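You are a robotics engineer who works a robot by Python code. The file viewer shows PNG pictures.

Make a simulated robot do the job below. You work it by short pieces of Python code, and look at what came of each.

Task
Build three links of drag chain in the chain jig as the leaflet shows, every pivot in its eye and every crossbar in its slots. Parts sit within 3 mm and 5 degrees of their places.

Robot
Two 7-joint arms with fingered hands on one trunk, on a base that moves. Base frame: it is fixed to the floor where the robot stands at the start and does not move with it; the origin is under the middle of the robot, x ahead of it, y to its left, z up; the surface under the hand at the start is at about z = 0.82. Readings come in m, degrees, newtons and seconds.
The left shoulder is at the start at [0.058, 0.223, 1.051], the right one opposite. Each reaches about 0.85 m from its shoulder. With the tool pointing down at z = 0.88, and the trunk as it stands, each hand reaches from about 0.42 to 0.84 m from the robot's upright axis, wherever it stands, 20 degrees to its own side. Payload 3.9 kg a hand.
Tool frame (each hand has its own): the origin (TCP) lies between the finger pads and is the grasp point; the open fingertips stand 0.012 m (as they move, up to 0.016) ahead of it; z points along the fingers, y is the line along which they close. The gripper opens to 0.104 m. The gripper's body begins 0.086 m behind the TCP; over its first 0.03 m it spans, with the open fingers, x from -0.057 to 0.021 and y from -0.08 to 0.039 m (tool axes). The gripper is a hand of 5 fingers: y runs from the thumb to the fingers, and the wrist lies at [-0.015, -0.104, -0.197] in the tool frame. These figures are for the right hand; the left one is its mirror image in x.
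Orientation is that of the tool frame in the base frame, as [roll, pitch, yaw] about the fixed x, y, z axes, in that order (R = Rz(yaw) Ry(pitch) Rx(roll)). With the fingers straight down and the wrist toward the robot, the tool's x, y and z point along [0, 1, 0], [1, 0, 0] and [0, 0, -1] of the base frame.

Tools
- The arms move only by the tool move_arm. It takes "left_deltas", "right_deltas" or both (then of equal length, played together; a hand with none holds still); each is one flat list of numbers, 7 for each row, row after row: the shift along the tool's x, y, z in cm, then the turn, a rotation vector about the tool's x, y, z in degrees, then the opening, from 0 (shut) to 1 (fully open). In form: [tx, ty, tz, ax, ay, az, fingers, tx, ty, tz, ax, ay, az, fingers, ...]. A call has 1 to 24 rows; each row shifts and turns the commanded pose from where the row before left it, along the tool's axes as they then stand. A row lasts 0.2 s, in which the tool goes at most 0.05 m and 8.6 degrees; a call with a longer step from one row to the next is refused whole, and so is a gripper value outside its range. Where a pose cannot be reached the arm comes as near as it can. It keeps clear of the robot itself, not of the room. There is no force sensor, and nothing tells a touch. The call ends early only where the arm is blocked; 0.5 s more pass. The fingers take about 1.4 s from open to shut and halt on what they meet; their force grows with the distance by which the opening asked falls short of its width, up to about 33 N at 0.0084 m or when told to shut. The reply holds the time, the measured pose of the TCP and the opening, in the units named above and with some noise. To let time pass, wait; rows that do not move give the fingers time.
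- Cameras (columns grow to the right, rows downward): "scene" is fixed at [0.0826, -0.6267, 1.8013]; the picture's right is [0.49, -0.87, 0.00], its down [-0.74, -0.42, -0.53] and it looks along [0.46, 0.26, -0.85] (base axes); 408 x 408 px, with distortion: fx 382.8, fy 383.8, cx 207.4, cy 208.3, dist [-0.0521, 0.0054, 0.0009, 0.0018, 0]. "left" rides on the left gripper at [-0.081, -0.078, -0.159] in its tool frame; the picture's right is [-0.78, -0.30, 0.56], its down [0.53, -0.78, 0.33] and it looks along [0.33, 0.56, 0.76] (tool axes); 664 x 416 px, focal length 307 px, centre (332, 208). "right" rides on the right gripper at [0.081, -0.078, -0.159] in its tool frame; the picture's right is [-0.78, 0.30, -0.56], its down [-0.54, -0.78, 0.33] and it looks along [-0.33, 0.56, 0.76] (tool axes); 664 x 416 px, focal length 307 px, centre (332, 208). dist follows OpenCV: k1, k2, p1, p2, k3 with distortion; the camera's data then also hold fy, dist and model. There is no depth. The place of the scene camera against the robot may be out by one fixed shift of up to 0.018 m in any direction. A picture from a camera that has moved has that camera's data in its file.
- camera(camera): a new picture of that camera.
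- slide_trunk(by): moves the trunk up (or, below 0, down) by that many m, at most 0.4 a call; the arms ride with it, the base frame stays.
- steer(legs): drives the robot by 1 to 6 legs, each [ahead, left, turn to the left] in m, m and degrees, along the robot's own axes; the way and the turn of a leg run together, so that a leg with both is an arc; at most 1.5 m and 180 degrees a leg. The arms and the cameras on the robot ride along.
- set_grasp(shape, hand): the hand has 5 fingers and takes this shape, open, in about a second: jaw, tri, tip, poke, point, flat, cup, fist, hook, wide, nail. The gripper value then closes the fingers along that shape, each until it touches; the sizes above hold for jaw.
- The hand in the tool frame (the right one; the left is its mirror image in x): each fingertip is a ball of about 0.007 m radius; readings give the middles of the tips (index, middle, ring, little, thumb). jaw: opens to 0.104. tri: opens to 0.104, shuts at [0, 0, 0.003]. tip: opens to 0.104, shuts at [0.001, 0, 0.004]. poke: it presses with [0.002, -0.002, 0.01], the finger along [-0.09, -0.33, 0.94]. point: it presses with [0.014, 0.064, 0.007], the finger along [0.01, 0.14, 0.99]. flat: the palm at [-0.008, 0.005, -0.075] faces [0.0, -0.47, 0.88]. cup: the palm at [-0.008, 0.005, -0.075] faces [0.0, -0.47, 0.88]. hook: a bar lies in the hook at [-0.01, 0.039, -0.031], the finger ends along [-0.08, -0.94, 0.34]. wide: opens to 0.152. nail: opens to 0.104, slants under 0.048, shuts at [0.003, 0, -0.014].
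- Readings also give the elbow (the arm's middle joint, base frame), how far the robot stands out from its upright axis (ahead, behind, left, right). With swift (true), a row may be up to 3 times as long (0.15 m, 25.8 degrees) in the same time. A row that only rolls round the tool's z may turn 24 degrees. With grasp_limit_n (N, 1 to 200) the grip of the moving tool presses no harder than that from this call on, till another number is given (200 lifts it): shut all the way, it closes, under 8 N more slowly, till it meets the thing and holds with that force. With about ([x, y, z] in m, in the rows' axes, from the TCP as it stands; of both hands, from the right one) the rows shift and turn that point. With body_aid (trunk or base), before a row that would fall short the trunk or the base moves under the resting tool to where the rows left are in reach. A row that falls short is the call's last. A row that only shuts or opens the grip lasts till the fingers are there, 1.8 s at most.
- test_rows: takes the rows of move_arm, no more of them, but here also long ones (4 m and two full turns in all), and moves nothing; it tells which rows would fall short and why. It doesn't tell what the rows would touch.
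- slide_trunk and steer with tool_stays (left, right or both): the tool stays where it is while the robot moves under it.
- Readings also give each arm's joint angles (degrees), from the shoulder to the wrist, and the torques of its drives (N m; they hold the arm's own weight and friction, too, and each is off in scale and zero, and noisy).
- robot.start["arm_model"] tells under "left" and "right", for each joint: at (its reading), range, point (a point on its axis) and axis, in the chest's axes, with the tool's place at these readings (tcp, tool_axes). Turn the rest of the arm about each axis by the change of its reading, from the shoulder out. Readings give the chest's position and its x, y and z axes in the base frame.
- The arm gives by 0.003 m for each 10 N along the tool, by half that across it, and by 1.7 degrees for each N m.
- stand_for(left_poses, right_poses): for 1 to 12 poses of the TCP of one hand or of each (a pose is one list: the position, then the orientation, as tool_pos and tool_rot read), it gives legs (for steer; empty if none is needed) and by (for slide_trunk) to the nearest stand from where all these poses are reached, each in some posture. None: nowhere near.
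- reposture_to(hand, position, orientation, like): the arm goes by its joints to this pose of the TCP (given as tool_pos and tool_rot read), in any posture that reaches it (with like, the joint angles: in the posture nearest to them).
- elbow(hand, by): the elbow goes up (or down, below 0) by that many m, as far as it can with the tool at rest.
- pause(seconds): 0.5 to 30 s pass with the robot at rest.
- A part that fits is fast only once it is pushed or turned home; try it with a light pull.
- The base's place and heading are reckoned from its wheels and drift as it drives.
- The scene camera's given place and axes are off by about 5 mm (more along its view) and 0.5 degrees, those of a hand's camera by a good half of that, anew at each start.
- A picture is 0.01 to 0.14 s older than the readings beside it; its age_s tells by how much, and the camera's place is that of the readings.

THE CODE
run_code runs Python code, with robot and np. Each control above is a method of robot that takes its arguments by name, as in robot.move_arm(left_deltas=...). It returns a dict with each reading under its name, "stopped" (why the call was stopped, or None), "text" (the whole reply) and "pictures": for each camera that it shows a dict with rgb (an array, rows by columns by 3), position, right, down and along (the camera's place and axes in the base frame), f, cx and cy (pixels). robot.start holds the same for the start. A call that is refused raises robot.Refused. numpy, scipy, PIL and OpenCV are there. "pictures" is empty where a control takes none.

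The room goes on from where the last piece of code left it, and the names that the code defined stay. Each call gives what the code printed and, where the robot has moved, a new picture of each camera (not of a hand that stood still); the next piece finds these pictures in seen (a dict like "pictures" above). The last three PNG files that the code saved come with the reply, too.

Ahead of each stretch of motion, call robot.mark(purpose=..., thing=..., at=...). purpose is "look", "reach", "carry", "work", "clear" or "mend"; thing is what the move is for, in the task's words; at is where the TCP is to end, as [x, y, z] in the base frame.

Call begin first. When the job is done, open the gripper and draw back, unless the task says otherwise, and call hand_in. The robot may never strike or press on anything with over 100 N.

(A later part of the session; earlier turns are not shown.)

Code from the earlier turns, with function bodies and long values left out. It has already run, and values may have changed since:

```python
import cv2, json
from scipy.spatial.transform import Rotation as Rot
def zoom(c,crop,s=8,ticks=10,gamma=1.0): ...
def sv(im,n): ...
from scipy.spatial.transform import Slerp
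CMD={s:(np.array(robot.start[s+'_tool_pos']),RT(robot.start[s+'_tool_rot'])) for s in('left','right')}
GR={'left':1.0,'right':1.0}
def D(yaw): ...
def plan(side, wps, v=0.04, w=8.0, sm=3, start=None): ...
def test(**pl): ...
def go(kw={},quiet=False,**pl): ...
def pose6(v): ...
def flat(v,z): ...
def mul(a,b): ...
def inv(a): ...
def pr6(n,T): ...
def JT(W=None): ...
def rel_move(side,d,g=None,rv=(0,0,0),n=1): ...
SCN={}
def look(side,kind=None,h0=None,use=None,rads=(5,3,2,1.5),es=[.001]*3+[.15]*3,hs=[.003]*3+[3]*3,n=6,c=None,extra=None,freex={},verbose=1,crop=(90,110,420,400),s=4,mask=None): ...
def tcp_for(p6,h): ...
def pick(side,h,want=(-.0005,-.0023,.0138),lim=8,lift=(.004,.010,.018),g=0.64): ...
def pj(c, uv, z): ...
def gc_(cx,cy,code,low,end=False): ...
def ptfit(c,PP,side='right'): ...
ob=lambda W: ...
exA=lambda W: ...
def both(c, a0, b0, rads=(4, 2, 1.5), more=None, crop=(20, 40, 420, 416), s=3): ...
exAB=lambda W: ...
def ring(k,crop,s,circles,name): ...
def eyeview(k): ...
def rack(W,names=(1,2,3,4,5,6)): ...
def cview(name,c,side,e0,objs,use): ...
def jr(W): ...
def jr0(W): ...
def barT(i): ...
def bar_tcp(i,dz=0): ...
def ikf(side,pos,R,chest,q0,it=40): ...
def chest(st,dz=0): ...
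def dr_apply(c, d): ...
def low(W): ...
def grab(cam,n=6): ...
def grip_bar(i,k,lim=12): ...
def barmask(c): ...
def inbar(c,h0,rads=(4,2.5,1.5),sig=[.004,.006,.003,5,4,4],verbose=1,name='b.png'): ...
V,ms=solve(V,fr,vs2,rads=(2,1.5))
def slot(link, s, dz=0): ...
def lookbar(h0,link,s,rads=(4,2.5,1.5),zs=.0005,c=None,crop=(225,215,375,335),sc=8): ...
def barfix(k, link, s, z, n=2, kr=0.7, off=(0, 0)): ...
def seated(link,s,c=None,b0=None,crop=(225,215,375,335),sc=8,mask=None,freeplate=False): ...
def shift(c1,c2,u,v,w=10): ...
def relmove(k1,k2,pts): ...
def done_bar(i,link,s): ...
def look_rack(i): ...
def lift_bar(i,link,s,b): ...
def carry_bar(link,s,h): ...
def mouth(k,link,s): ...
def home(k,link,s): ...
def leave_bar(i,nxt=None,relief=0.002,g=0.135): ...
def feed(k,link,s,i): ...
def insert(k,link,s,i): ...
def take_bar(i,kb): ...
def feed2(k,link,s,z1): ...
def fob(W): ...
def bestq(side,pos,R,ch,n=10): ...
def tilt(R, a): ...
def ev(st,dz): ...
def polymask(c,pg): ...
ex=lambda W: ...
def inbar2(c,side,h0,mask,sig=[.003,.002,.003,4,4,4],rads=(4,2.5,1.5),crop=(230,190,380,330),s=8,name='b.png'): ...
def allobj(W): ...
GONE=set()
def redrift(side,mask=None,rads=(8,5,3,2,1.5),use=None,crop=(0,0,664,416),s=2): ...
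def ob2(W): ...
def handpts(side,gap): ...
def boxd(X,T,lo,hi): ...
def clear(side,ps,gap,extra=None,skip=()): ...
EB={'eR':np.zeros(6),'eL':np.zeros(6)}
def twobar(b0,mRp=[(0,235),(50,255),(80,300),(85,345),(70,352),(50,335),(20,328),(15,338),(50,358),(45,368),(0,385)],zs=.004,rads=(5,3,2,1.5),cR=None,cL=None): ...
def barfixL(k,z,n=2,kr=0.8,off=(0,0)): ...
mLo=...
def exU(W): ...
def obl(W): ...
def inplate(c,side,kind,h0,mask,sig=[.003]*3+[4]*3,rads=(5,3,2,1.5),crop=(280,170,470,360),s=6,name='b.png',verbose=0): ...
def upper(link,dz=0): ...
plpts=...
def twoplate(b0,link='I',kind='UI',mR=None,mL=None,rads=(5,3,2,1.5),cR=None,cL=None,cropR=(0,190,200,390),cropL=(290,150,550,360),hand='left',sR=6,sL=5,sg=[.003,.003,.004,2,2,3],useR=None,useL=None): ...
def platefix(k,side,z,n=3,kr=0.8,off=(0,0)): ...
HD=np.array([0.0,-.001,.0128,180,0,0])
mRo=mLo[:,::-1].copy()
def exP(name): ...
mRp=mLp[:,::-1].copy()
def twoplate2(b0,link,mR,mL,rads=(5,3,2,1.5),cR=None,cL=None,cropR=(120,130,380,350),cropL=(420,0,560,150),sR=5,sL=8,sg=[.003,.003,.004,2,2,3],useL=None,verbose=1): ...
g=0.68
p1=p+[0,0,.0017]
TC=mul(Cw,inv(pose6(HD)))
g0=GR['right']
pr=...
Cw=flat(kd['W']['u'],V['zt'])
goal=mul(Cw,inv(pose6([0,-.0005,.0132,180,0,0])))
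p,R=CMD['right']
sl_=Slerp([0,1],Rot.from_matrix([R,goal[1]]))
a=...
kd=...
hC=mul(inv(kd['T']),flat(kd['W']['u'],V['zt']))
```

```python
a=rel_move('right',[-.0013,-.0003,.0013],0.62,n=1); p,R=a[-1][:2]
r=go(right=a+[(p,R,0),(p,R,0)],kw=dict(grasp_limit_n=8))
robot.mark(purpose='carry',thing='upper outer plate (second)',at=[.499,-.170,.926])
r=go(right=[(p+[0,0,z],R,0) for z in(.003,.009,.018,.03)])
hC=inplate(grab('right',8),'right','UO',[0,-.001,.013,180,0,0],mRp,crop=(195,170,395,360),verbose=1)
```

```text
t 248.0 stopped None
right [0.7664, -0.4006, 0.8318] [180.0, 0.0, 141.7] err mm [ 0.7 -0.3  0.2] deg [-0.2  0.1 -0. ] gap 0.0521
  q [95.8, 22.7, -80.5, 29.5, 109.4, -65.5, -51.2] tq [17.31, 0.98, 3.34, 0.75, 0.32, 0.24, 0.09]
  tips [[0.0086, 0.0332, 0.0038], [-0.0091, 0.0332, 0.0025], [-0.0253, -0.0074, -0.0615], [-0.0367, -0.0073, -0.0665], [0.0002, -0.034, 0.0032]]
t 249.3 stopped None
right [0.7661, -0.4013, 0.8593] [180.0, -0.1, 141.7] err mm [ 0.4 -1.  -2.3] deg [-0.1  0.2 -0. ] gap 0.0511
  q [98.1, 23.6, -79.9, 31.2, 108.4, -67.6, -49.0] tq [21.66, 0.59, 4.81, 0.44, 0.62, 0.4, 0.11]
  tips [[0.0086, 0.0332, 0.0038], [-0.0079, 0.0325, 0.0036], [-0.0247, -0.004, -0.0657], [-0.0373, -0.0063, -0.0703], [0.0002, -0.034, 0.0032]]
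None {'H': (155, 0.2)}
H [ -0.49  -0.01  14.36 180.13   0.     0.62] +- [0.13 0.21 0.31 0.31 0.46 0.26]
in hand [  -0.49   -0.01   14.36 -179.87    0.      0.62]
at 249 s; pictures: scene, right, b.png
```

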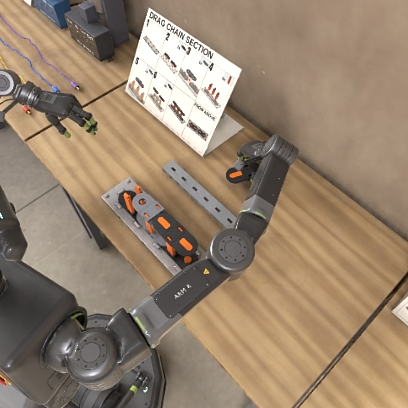

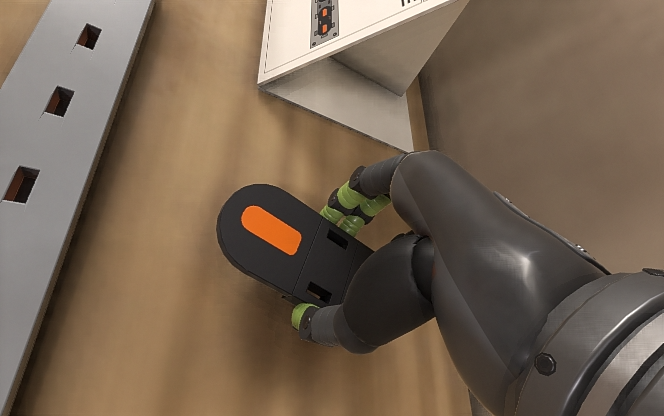

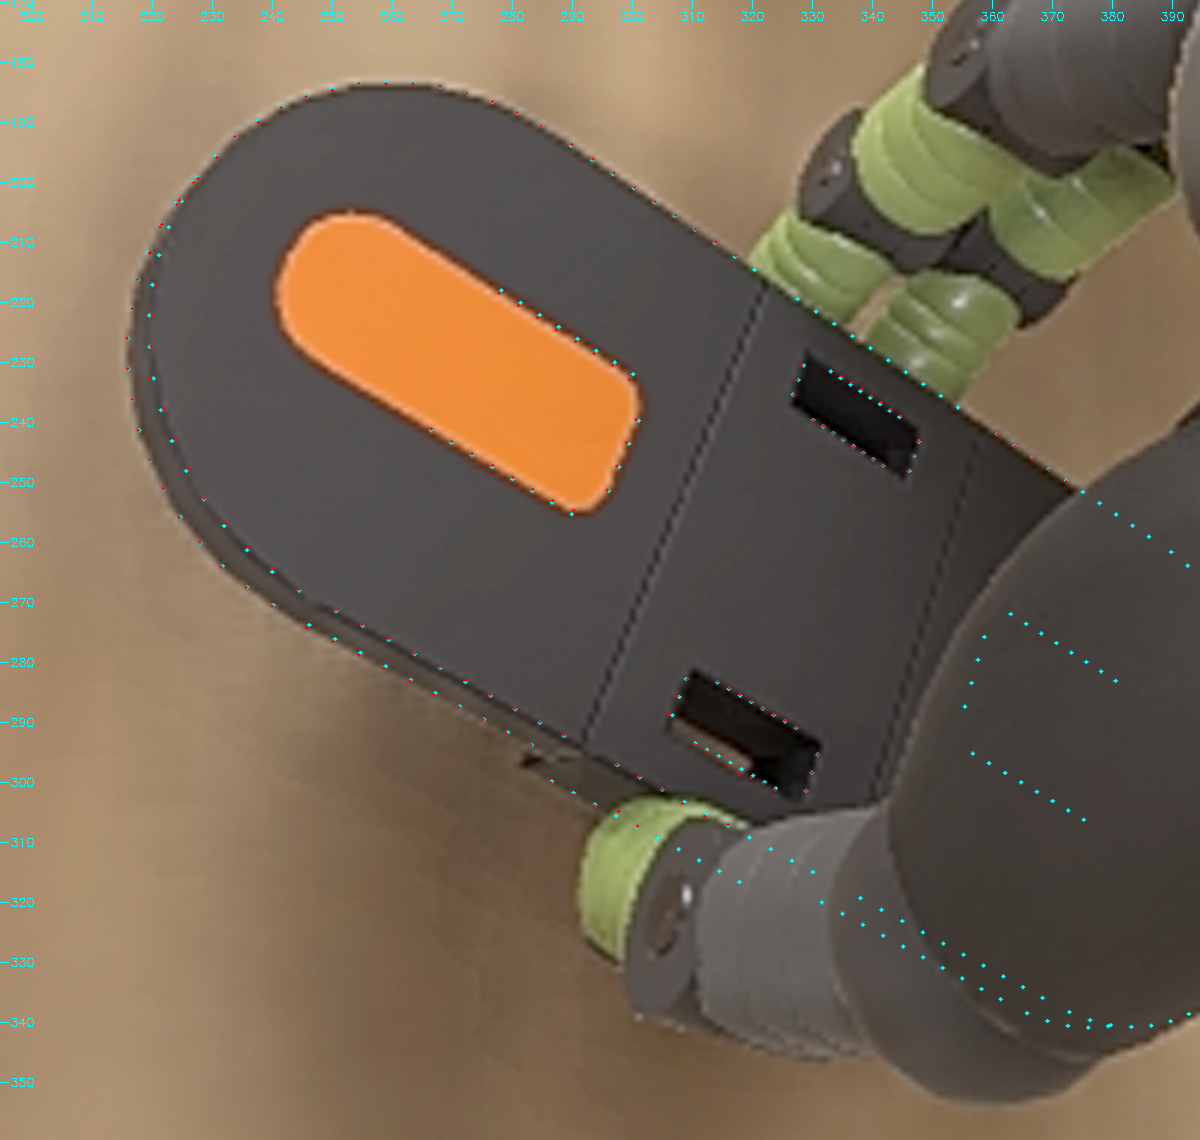

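```python
GONE.add('C')
t_,R_=tcp_for(upper('A',.0115+.011),hC); pr6('goal',(t_,R_)); p,R=CMD['right']; Jr=JT()[1]
w=[(np.array([.69,-.345,.905]),D(122),0),(t_+Jr@[-.035,-.085,.010],D(90),0),(t_+Jr@[0,-.012,.010],R_,0),(t_+[0,0,.004],R_,0,.012),(t_,R_,0,.008)]
pr=plan('right',w,v=0.025,w=5.5)
print(clear('right',pr,.056,plpts)); t=test(right=pr)
if 'every row' in t['text']: r=go(right=pr)
cL=grab('left',8); sv(zoom(cL,(380,0,600,260),5)[0],'l0.png')
```

```text
goal [ 498.56 -169.83  949.89  179.87    0.     73.96]
[(183, 'Y6'), (173, 'Y6'), (160, 'Y6'), (152, 'Y6'), (144, 'Y3'), (138, 'Y3'), (123, 'Y3'), (108, 'Y3'), (90, 'Y1'), (71, 'Y1'), (54, 'Y1'), (40, 'Y1'), (29, 'Y1'), (22, 'Y1'), (22, 'Y1'), (21, 'Y1'), (18, 'Y1'), (14, 'Y1'), (12, 'Y1')]
19 rows: every row is in reach
right fingertips at the last pose, as now bent (base frame): [[0.535, -0.17, 0.943], [0.53, -0.187, 0.943], [0.49, -0.191, 1.013], [0.484, -0.202, 1.017], [0.468, -0.159, 0.943]]
t 253.9 stopped None
right [0.4994, -0.169, 0.9468] [180.0, 0.2, 73.8] err mm [ 0.8  0.8 -3.1] deg [-0.2  0.2 -0.2] gap 0.0511
  q [120.8, 13.8, -93.3, 110.1, 75.3, -98.4, 110.0] tq [14.49, 2.56, 6.46, -3.07, -0.83, -0.24, 0.04]
  tips [[0.0086, 0.0332, 0.0038], [-0.0079, 0.0325, 0.0036], [-0.0247, -0.004, -0.0657], [-0.0373, -0.0063, -0.0703], [0.0002, -0.034, 0.0032]]
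at 254 s; pictures: scene, right, l0.png
```

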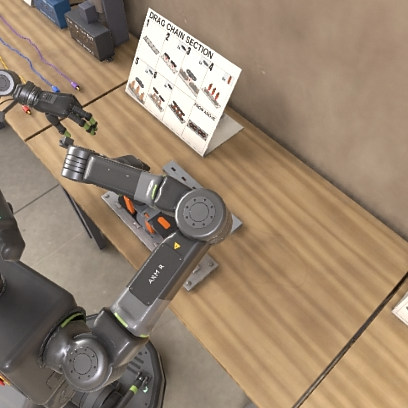

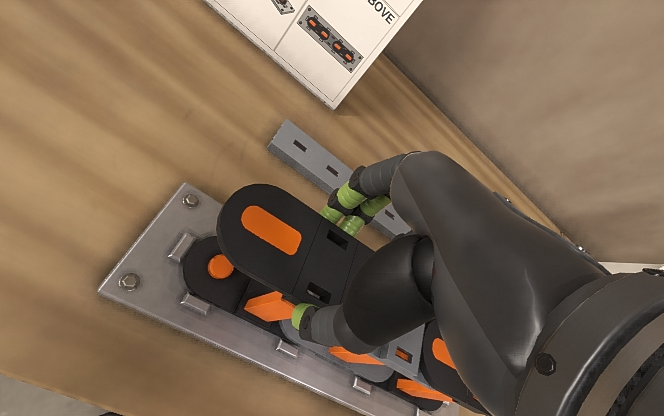

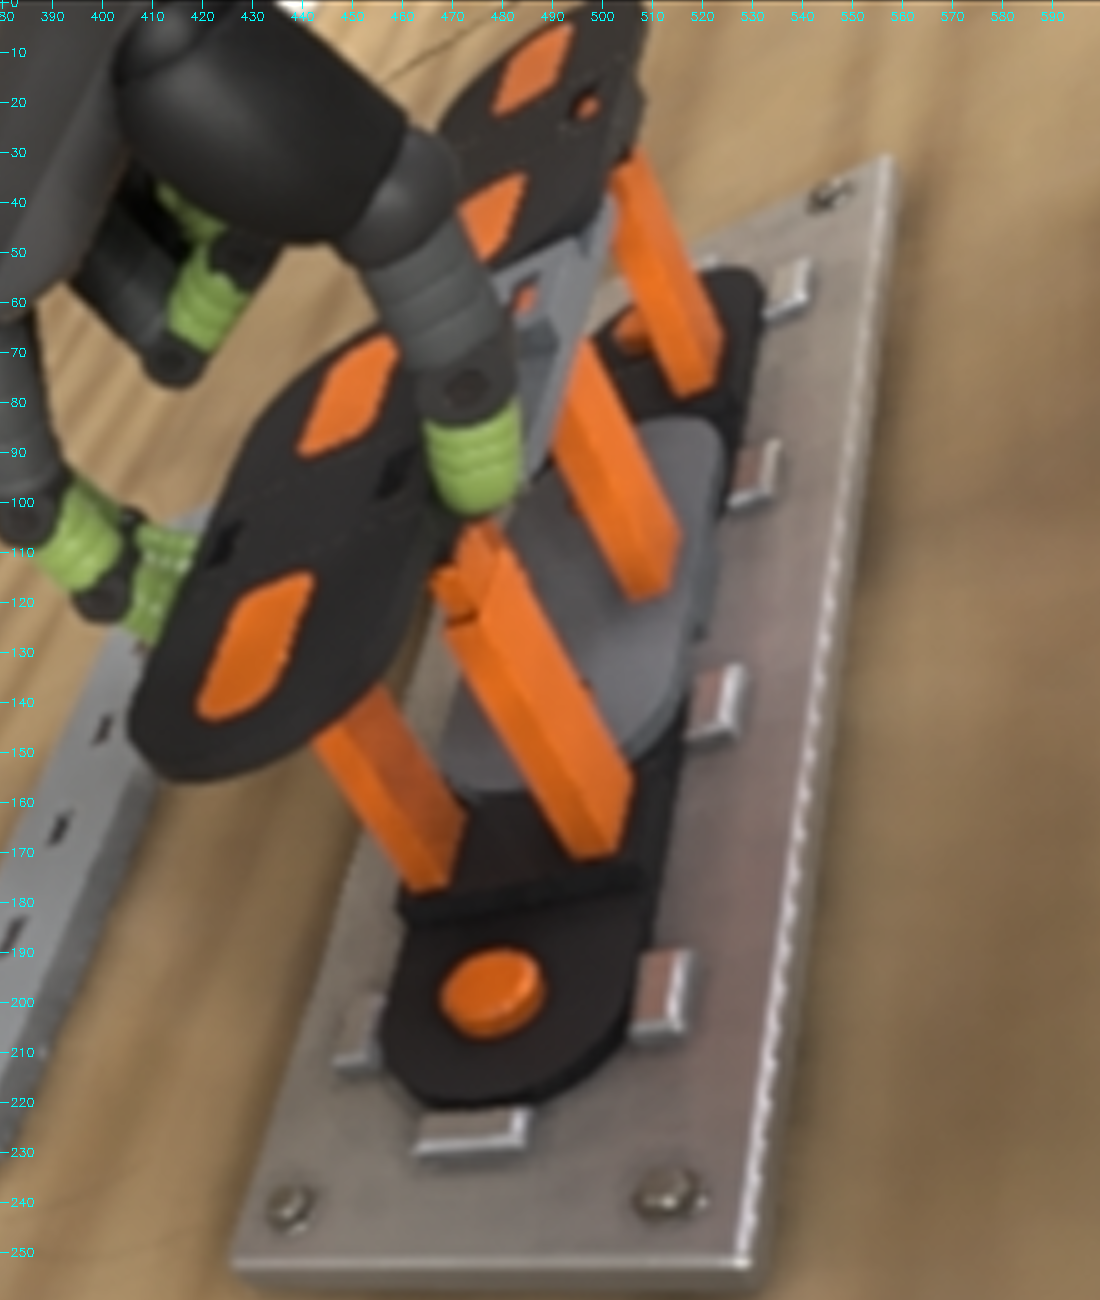

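```python
def mLA(dy=0,dx=0):
    m=mLo.copy(); m[300:,:400]=1
    cv2.fillPoly(m,[np.array([(340,0),(440,0),(470,25),(487+dx,80+dy),(486+dx,100+dy),(476+dx,105+dy),(463+dx,98+dy),(458+dx,70+dy),(440,54+dy),(420+dx,80+dy),(421+dx,108+dy),(410+dx,131+dy),(380,125+dy),(340,100)],np.int32)],1); return m
mRA=mRp.copy(); cv2.fillPoly(mRA,[np.array([(345,320),(432,315),(425,335),(380,352),(350,355)],np.int32)],1)
EB['eR']=np.array([-.002,0,.001,0.1,0.1,0.]); EB['uu']=np.array([0,.0002,-.001,0,0,0])
kp=twoplate2([0,0,.019,0,0,0],'A',mRA,mLA(),rads=(7,5,3,2,1.5),cropR=(165,170,465,416),sR=4,cropL=(395,30,545,230),sL=6)
```

```text
None {'A': (122, 0.6), 'B': (80, 0.21), 'I': (45, 0.24), 'Y2': (62, 0.16), 'Y4': (7, 0.35), 'Y5': (48, 0.24), 'UU': (69, 0.18), 'UB': (53, 0.34), 'K': (51, 0.17), 'H': (154, 0.23)}
None {'A': (143, 0.34), 'B': (100, 0.3), 'I': (132, 0.25), 'Y1': (56, 0.2), 'Y2': (94, 0.48), 'Y3': (7, 0.17), 'Y4': (62, 0.39), 'Y6': (1, 0.84), 'Y5': (66, 0.38), 'UU': (86, 0.25), 'UB': (132, 0.36), 'K': (96, 0.22), 'H': (154, 0.2)}
x [ 2.69 -1.05 17.03  0.01 -0.61  0.48] +- [0.17 0.17 0.21 0.23 0.14 0.14]
uu [-0.42 -0.19 -1.04  0.1   0.15 -0.37] +- [0.36 0.15 0.23 0.37 0.36 0.22]
eR [-1.76  1.12  2.05 -0.01  0.06  0.02] +- [0.35 0.18 0.19 0.04 0.06 0.03]
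eL [-0.34  2.75  4.02  0.13  0.02 -0.02] +- [0.32 0.41 0.38 0.06 0.04 0.03]
tcp [ 500.63 -167.86  943.99  179.93    0.29   73.93]
in hand [  -0.21   -0.36   13.93 -179.93    0.89    0.1 ]
slots off the tongues (far, near), z over their tops [array([ 2.85, -1.05,  5.54]), array([ 2.53, -1.05,  5.55])]
pin off the eye [ 2.87 -1.42 17.72]
at 254 s; pictures: r.png, l.png
```

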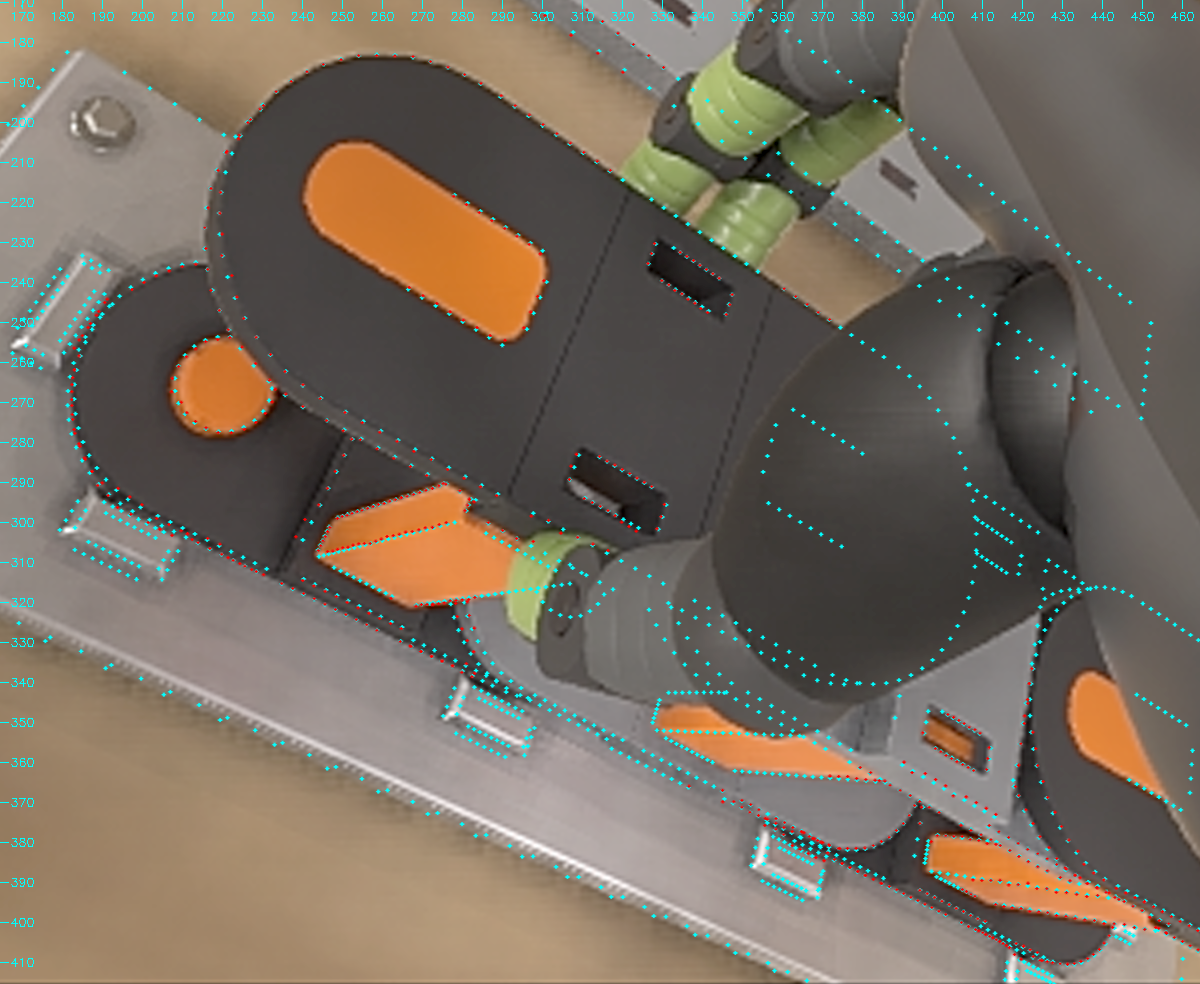

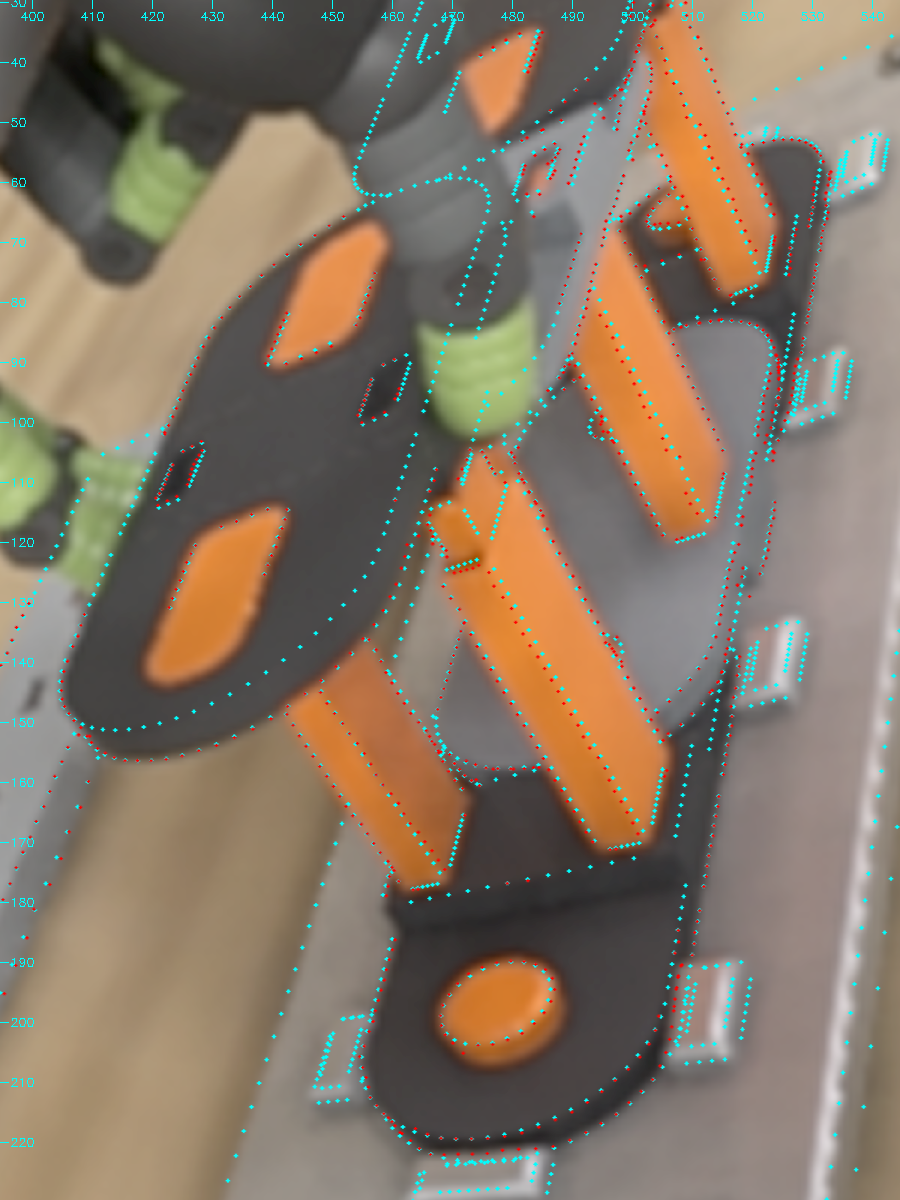

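```python
AP=np.array([-.0001,0.0])
r=go(right=platefix(kp,'right',.0115+.0016,off=AP+0.05*(kp['x'][:2]-AP),kr=0.7))
kw_=dict(cropR=(165,170,465,416),sR=4,cropL=(395,30,545,230),sL=6)
kp=twoplate2([0,0,.013,0,0,0],'A',mRA,mLA(3,3),**kw_)
```

```text
t 255.0 stopped None
right [0.4984, -0.17, 0.9435] [179.8, 0.3, 73.3] err mm [-0.5  0.   3.4] deg [ 0.4 -0.2 -0.3] gap 0.0511
  q [120.9, 13.8, -94.3, 110.6, 75.3, -97.9, 111.0] tq [14.78, 1.35, 6.6, -3.1, -0.73, -0.23, 0.11]
  tips [[0.0086, 0.0332, 0.0038], [-0.0076, 0.0326, 0.0032], [-0.0247, -0.004, -0.0657], [-0.0373, -0.0063, -0.0703], [0.0003, -0.0324, 0.003]]
None {'A': (119, 0.26), 'B': (81, 0.26), 'I': (40, 0.23), 'Y2': (62, 0.28), 'Y4': (6, 0.39), 'Y5': (48, 0.18), 'UU': (68, 0.21), 'UB': (44, 0.43), 'K': (55, 0.16), 'H': (158, 0.24)}
None {'A': (140, 0.3), 'B': (94, 0.34), 'I': (129, 0.29), 'Y1': (51, 0.2), 'Y2': (88, 0.53), 'Y3': (5, 0.29), 'Y4': (59, 0.38), 'Y5': (65, 0.39), 'UU': (75, 0.22), 'UB': (129, 0.34), 'K': (97, 0.21), 'H': (147, 0.18)}
x [ 0.97 -0.63 13.53  0.13 -0.07  0.61] +- [0.16 0.17 0.21 0.24 0.15 0.14]
uu [-0.51 -0.29 -1.02  0.16  0.24 -0.53] +- [0.37 0.16 0.24 0.37 0.38 0.22]
eR [-1.8  -0.27  1.2   0.09 -0.02 -0.01] +- [0.37 0.19 0.16 0.04 0.07 0.03]
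eL [-1.03  2.42  3.83  0.08  0.07 -0.01] +- [0.33 0.43 0.39 0.06 0.04 0.03]
tcp [ 499.39 -169.33  940.86  179.97    0.39   73.51]
in hand [  -0.14    0.01   14.3  -179.85    0.46   -0.44]
slots off the tongues (far, near), z over their tops [array([ 1.17, -0.63,  2.  ]), array([ 0.76, -0.63,  2.08])]
pin off the eye [ 1.21 -0.9  14.69]
at 255 s; pictures: scene, right, r.png, l.png
```

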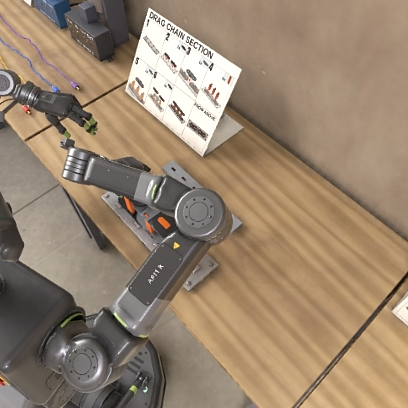

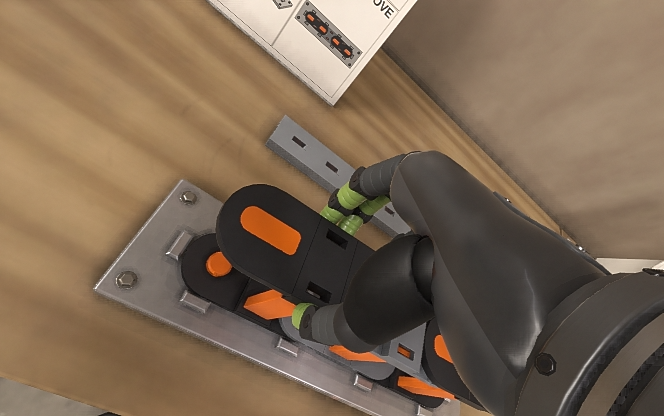

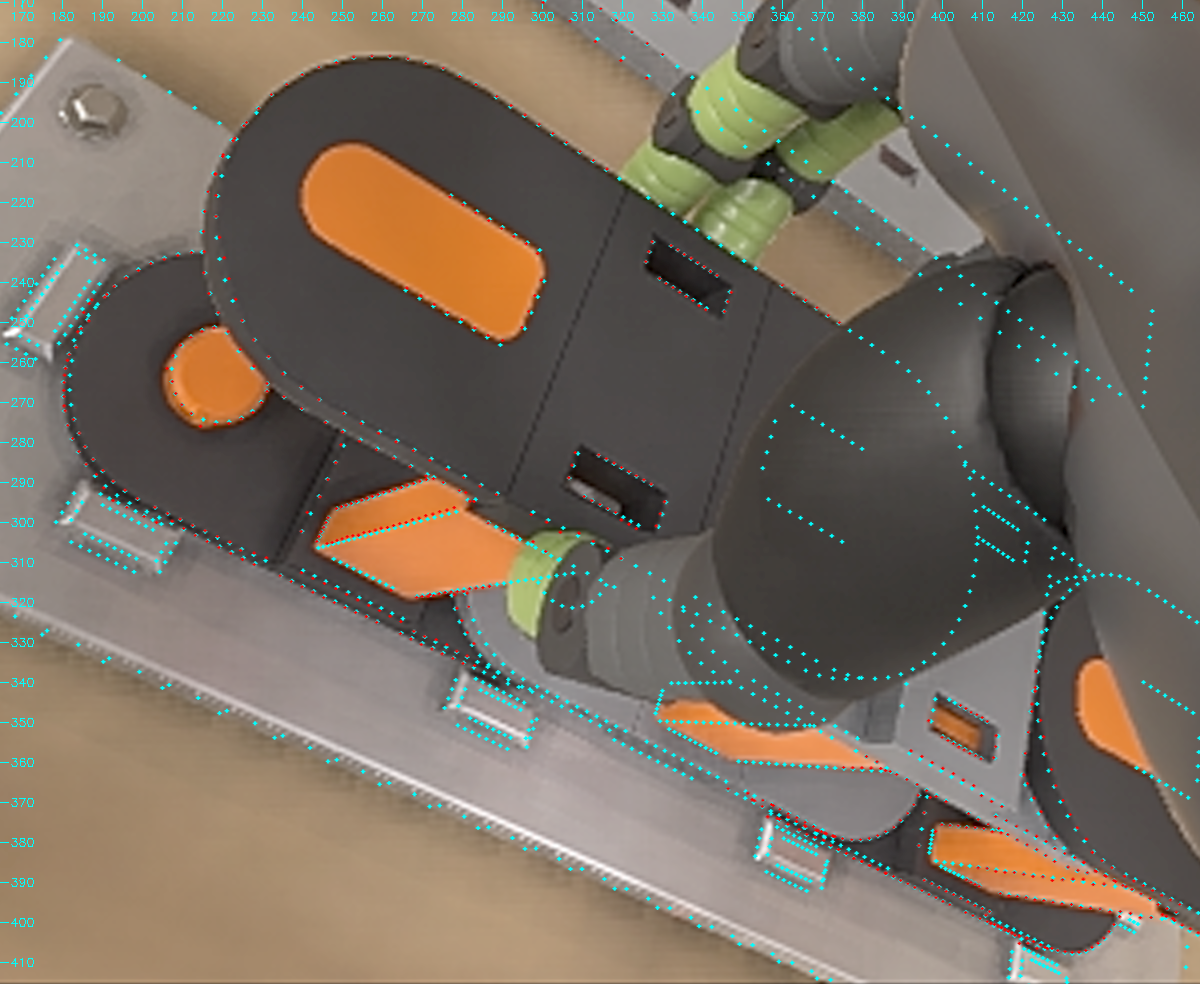

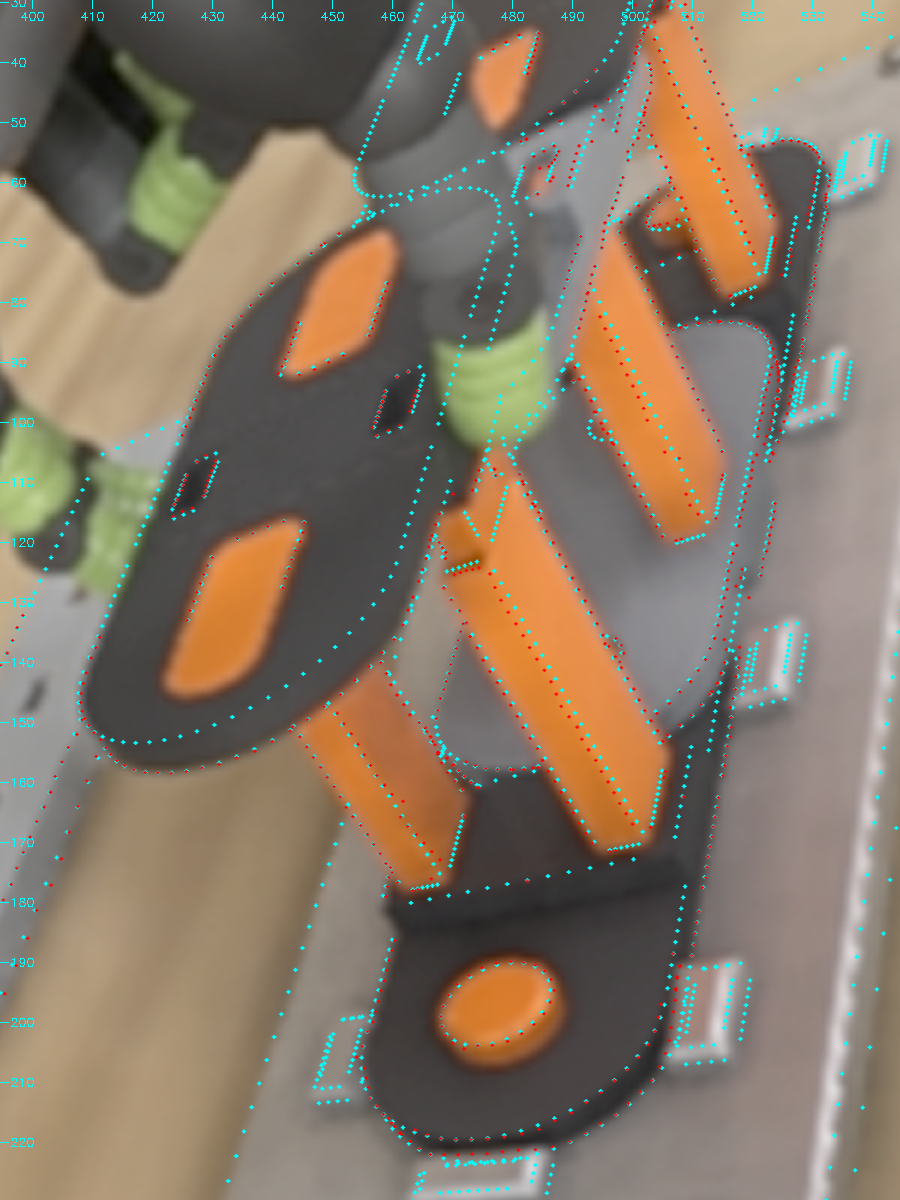

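```python
z0=kp['T'][0][2]
a=platefix(kp,'right',.0122,n=1,kr=0.5,off=(0.0,-.0001)); p,R=a[-1][:2]; a+=[(p-[0,0,z],R,0) for z in(.0015,.0035,.0053)]
r=go(right=a)
kp=twoplate2([0,0,.007,0,0,0],'A',mRA,mLA(8,7),**kw_); print('hand went down',1000*(z0-kp['T'][0][2]))
```

```text
t 256.2 stopped None
right [0.4982, -0.1732, 0.9353] [179.7, 0.8, 73.2] err mm [-0.4 -3.1  1.1] deg [-0.4 -0.1 -0. ] gap 0.0511
  q [120.3, 13.6, -95.0, 111.1, 74.5, -97.9, 111.6] tq [15.05, 1.63, 6.66, -2.85, -0.82, -0.29, 0.05]
  tips [[0.0086, 0.0332, 0.0038], [-0.0076, 0.0326, 0.0032], [-0.0247, -0.004, -0.0657], [-0.0373, -0.0063, -0.0703], [0.0003, -0.0324, 0.003]]
None {'A': (116, 0.28), 'B': (80, 0.26), 'I': (40, 0.37), 'Y2': (56, 0.16), 'Y4': (8, 0.54), 'Y5': (51, 0.19), 'UU': (70, 0.18), 'UB': (33, 0.27), 'K': (56, 0.24), 'H': (157, 0.24)}
None {'A': (143, 0.34), 'B': (97, 0.31), 'I': (123, 0.27), 'Y1': (41, 0.24), 'Y2': (77, 0.48), 'Y3': (1, 0.34), 'Y4': (59, 0.41), 'Y5': (66, 0.36), 'UU': (81, 0.31), 'UB': (128, 0.36), 'K': (99, 0.18), 'H': (148, 0.2)}
x [-0.35 -0.54  5.97 -0.2   0.25  0.62] +- [0.16 0.17 0.22 0.25 0.16 0.15]
uu [-0.54 -0.34 -1.07  0.39  0.28 -0.49] +- [0.37 0.16 0.23 0.32 0.38 0.22]
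eR [-2.8   0.49  1.06  0.03 -0.14 -0.09] +- [0.36 0.19 0.16 0.04 0.06 0.03]
eL [-1.07  2.09  3.58  0.02  0.09 -0.02] +- [0.34 0.43 0.39 0.06 0.04 0.03]
tcp [ 498.85 -170.49  933.33  179.77    0.82   73.48]
in hand [  -0.08    0.04   14.33 -179.97    0.57   -0.48]
slots off the tongues (far, near), z over their tops [array([-0.14, -0.53, -5.46]), array([-0.55, -0.54, -5.59])]
pin off the eye [-0.04 -0.82  7.46]
hand went down 7.5287613490722105
at 256 s; pictures: scene, right, r.png, l.png
```

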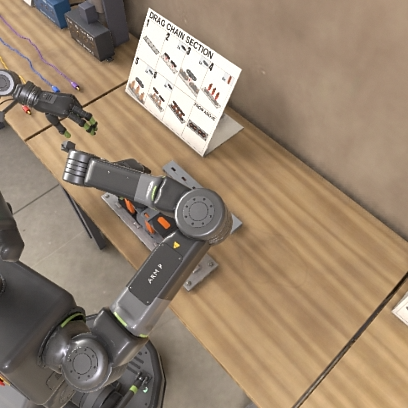

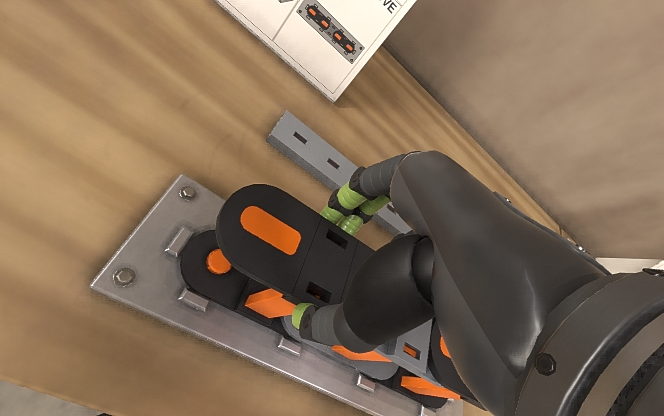

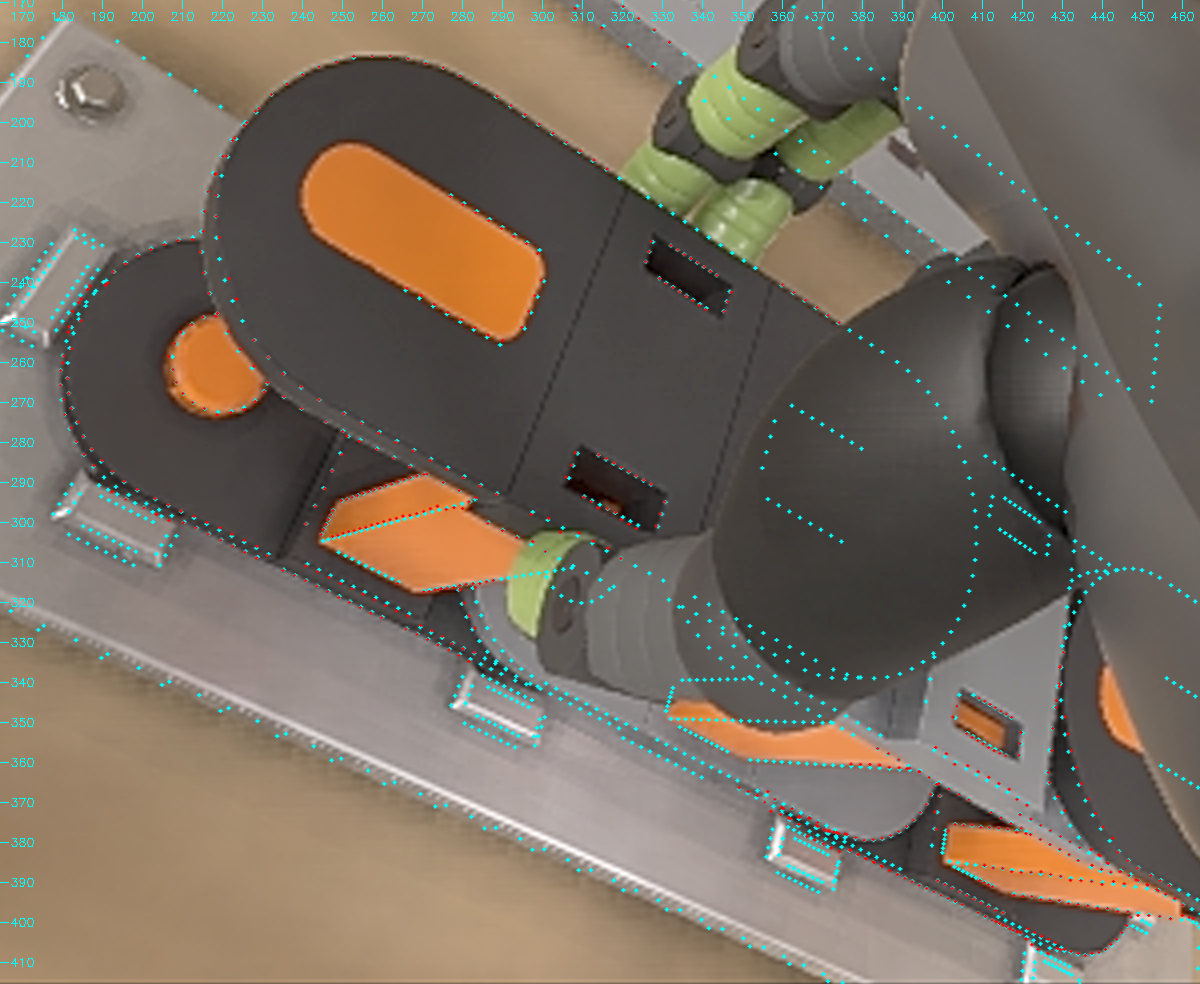

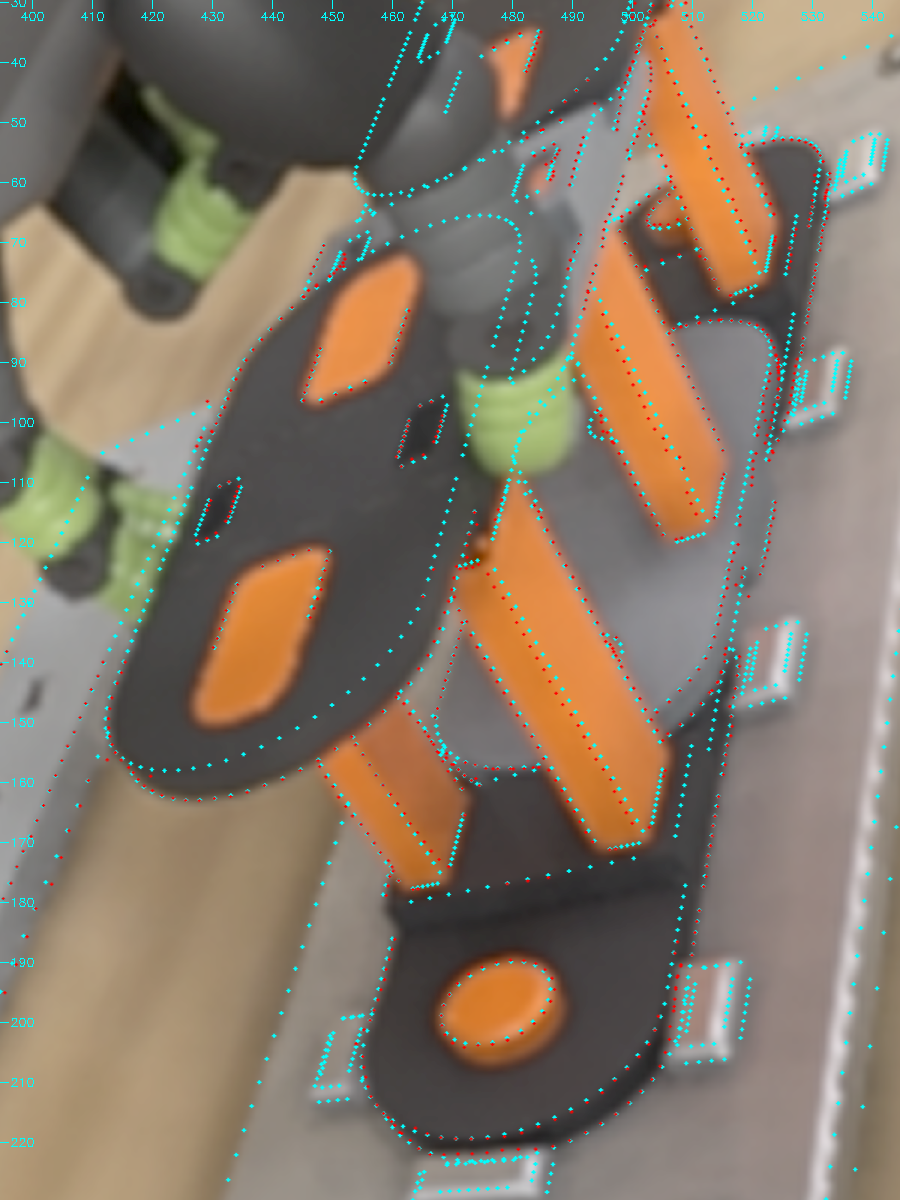

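```python
z0=kp['T'][0][2]
a=platefix(kp,'right',.0052,n=1,kr=0.6,off=(-.0002,-.0001)); p,R=a[-1][:2]; a+=[(p-[0,0,z],R,0) for z in(.0012,.0026,.004)]
r=go(right=a)
kp=twoplate2([0,0,.0015,0,0,0],'A',mRA,mLA(12,10),**kw_); print('hand went down',1000*(z0-kp['T'][0][2]))
```

```text
t 257.2 stopped None
right [0.4979, -0.1712, 0.9295] [-179.9, 0.6, 72.8] err mm [-0.6 -0.9  0.9] deg [ 0.1  0.2 -0.3] gap 0.0511
  q [119.7, 13.6, -95.2, 111.0, 74.3, -97.8, 112.3] tq [14.73, 2.33, 6.63, -2.56, -0.82, -0.35, 0.11]
  tips [[0.0086, 0.0332, 0.0038], [-0.0076, 0.0326, 0.0032], [-0.0247, -0.004, -0.0657], [-0.0373, -0.0063, -0.0703], [0.0003, -0.0324, 0.003]]
None {'A': (110, 0.28), 'B': (78, 0.22), 'I': (33, 0.19), 'Y2': (52, 0.26), 'Y4': (9, 0.61), 'Y5': (47, 0.16), 'UU': (71, 0.18), 'UB': (17, 0.63), 'K': (55, 0.18), 'H': (156, 0.22)}
None {'A': (144, 0.31), 'B': (99, 0.35), 'I': (122, 0.32), 'Y1': (35, 0.29), 'Y2': (69, 0.5), 'Y4': (51, 0.29), 'Y5': (66, 0.3), 'UU': (86, 0.26), 'UB': (128, 0.37), 'K': (98, 0.19), 'H': (147, 0.21)}
x [ 0.06 -0.53  1.68  0.25  0.1   0.16] +- [0.16 0.17 0.21 0.24 0.15 0.14]
uu [-0.46 -0.33 -1.03  0.34  0.33 -0.54] +- [0.39 0.16 0.22 0.3  0.37 0.21]
eR [-2.16  0.24  1.64 -0.05 -0.14 -0.06] +- [0.37 0.2  0.17 0.04 0.07 0.03]
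eL [-0.9   2.04  3.54  0.02  0.07 -0.01] +- [0.36 0.45 0.4  0.06 0.04 0.03]
tcp [ 499.09 -170.11  928.96 -179.85    0.57   73.  ]
in hand [  -0.18    0.02   14.26 -179.9     0.47   -0.5 ]
slots off the tongues (far, near), z over their tops [array([ 0.11, -0.53, -9.9 ]), array([ 0.01, -0.53, -9.73])]
pin off the eye [ 0.29 -0.45  3.05]
hand went down 4.361941975662975
at 257 s; pictures: scene, right, r.png, l.png
```

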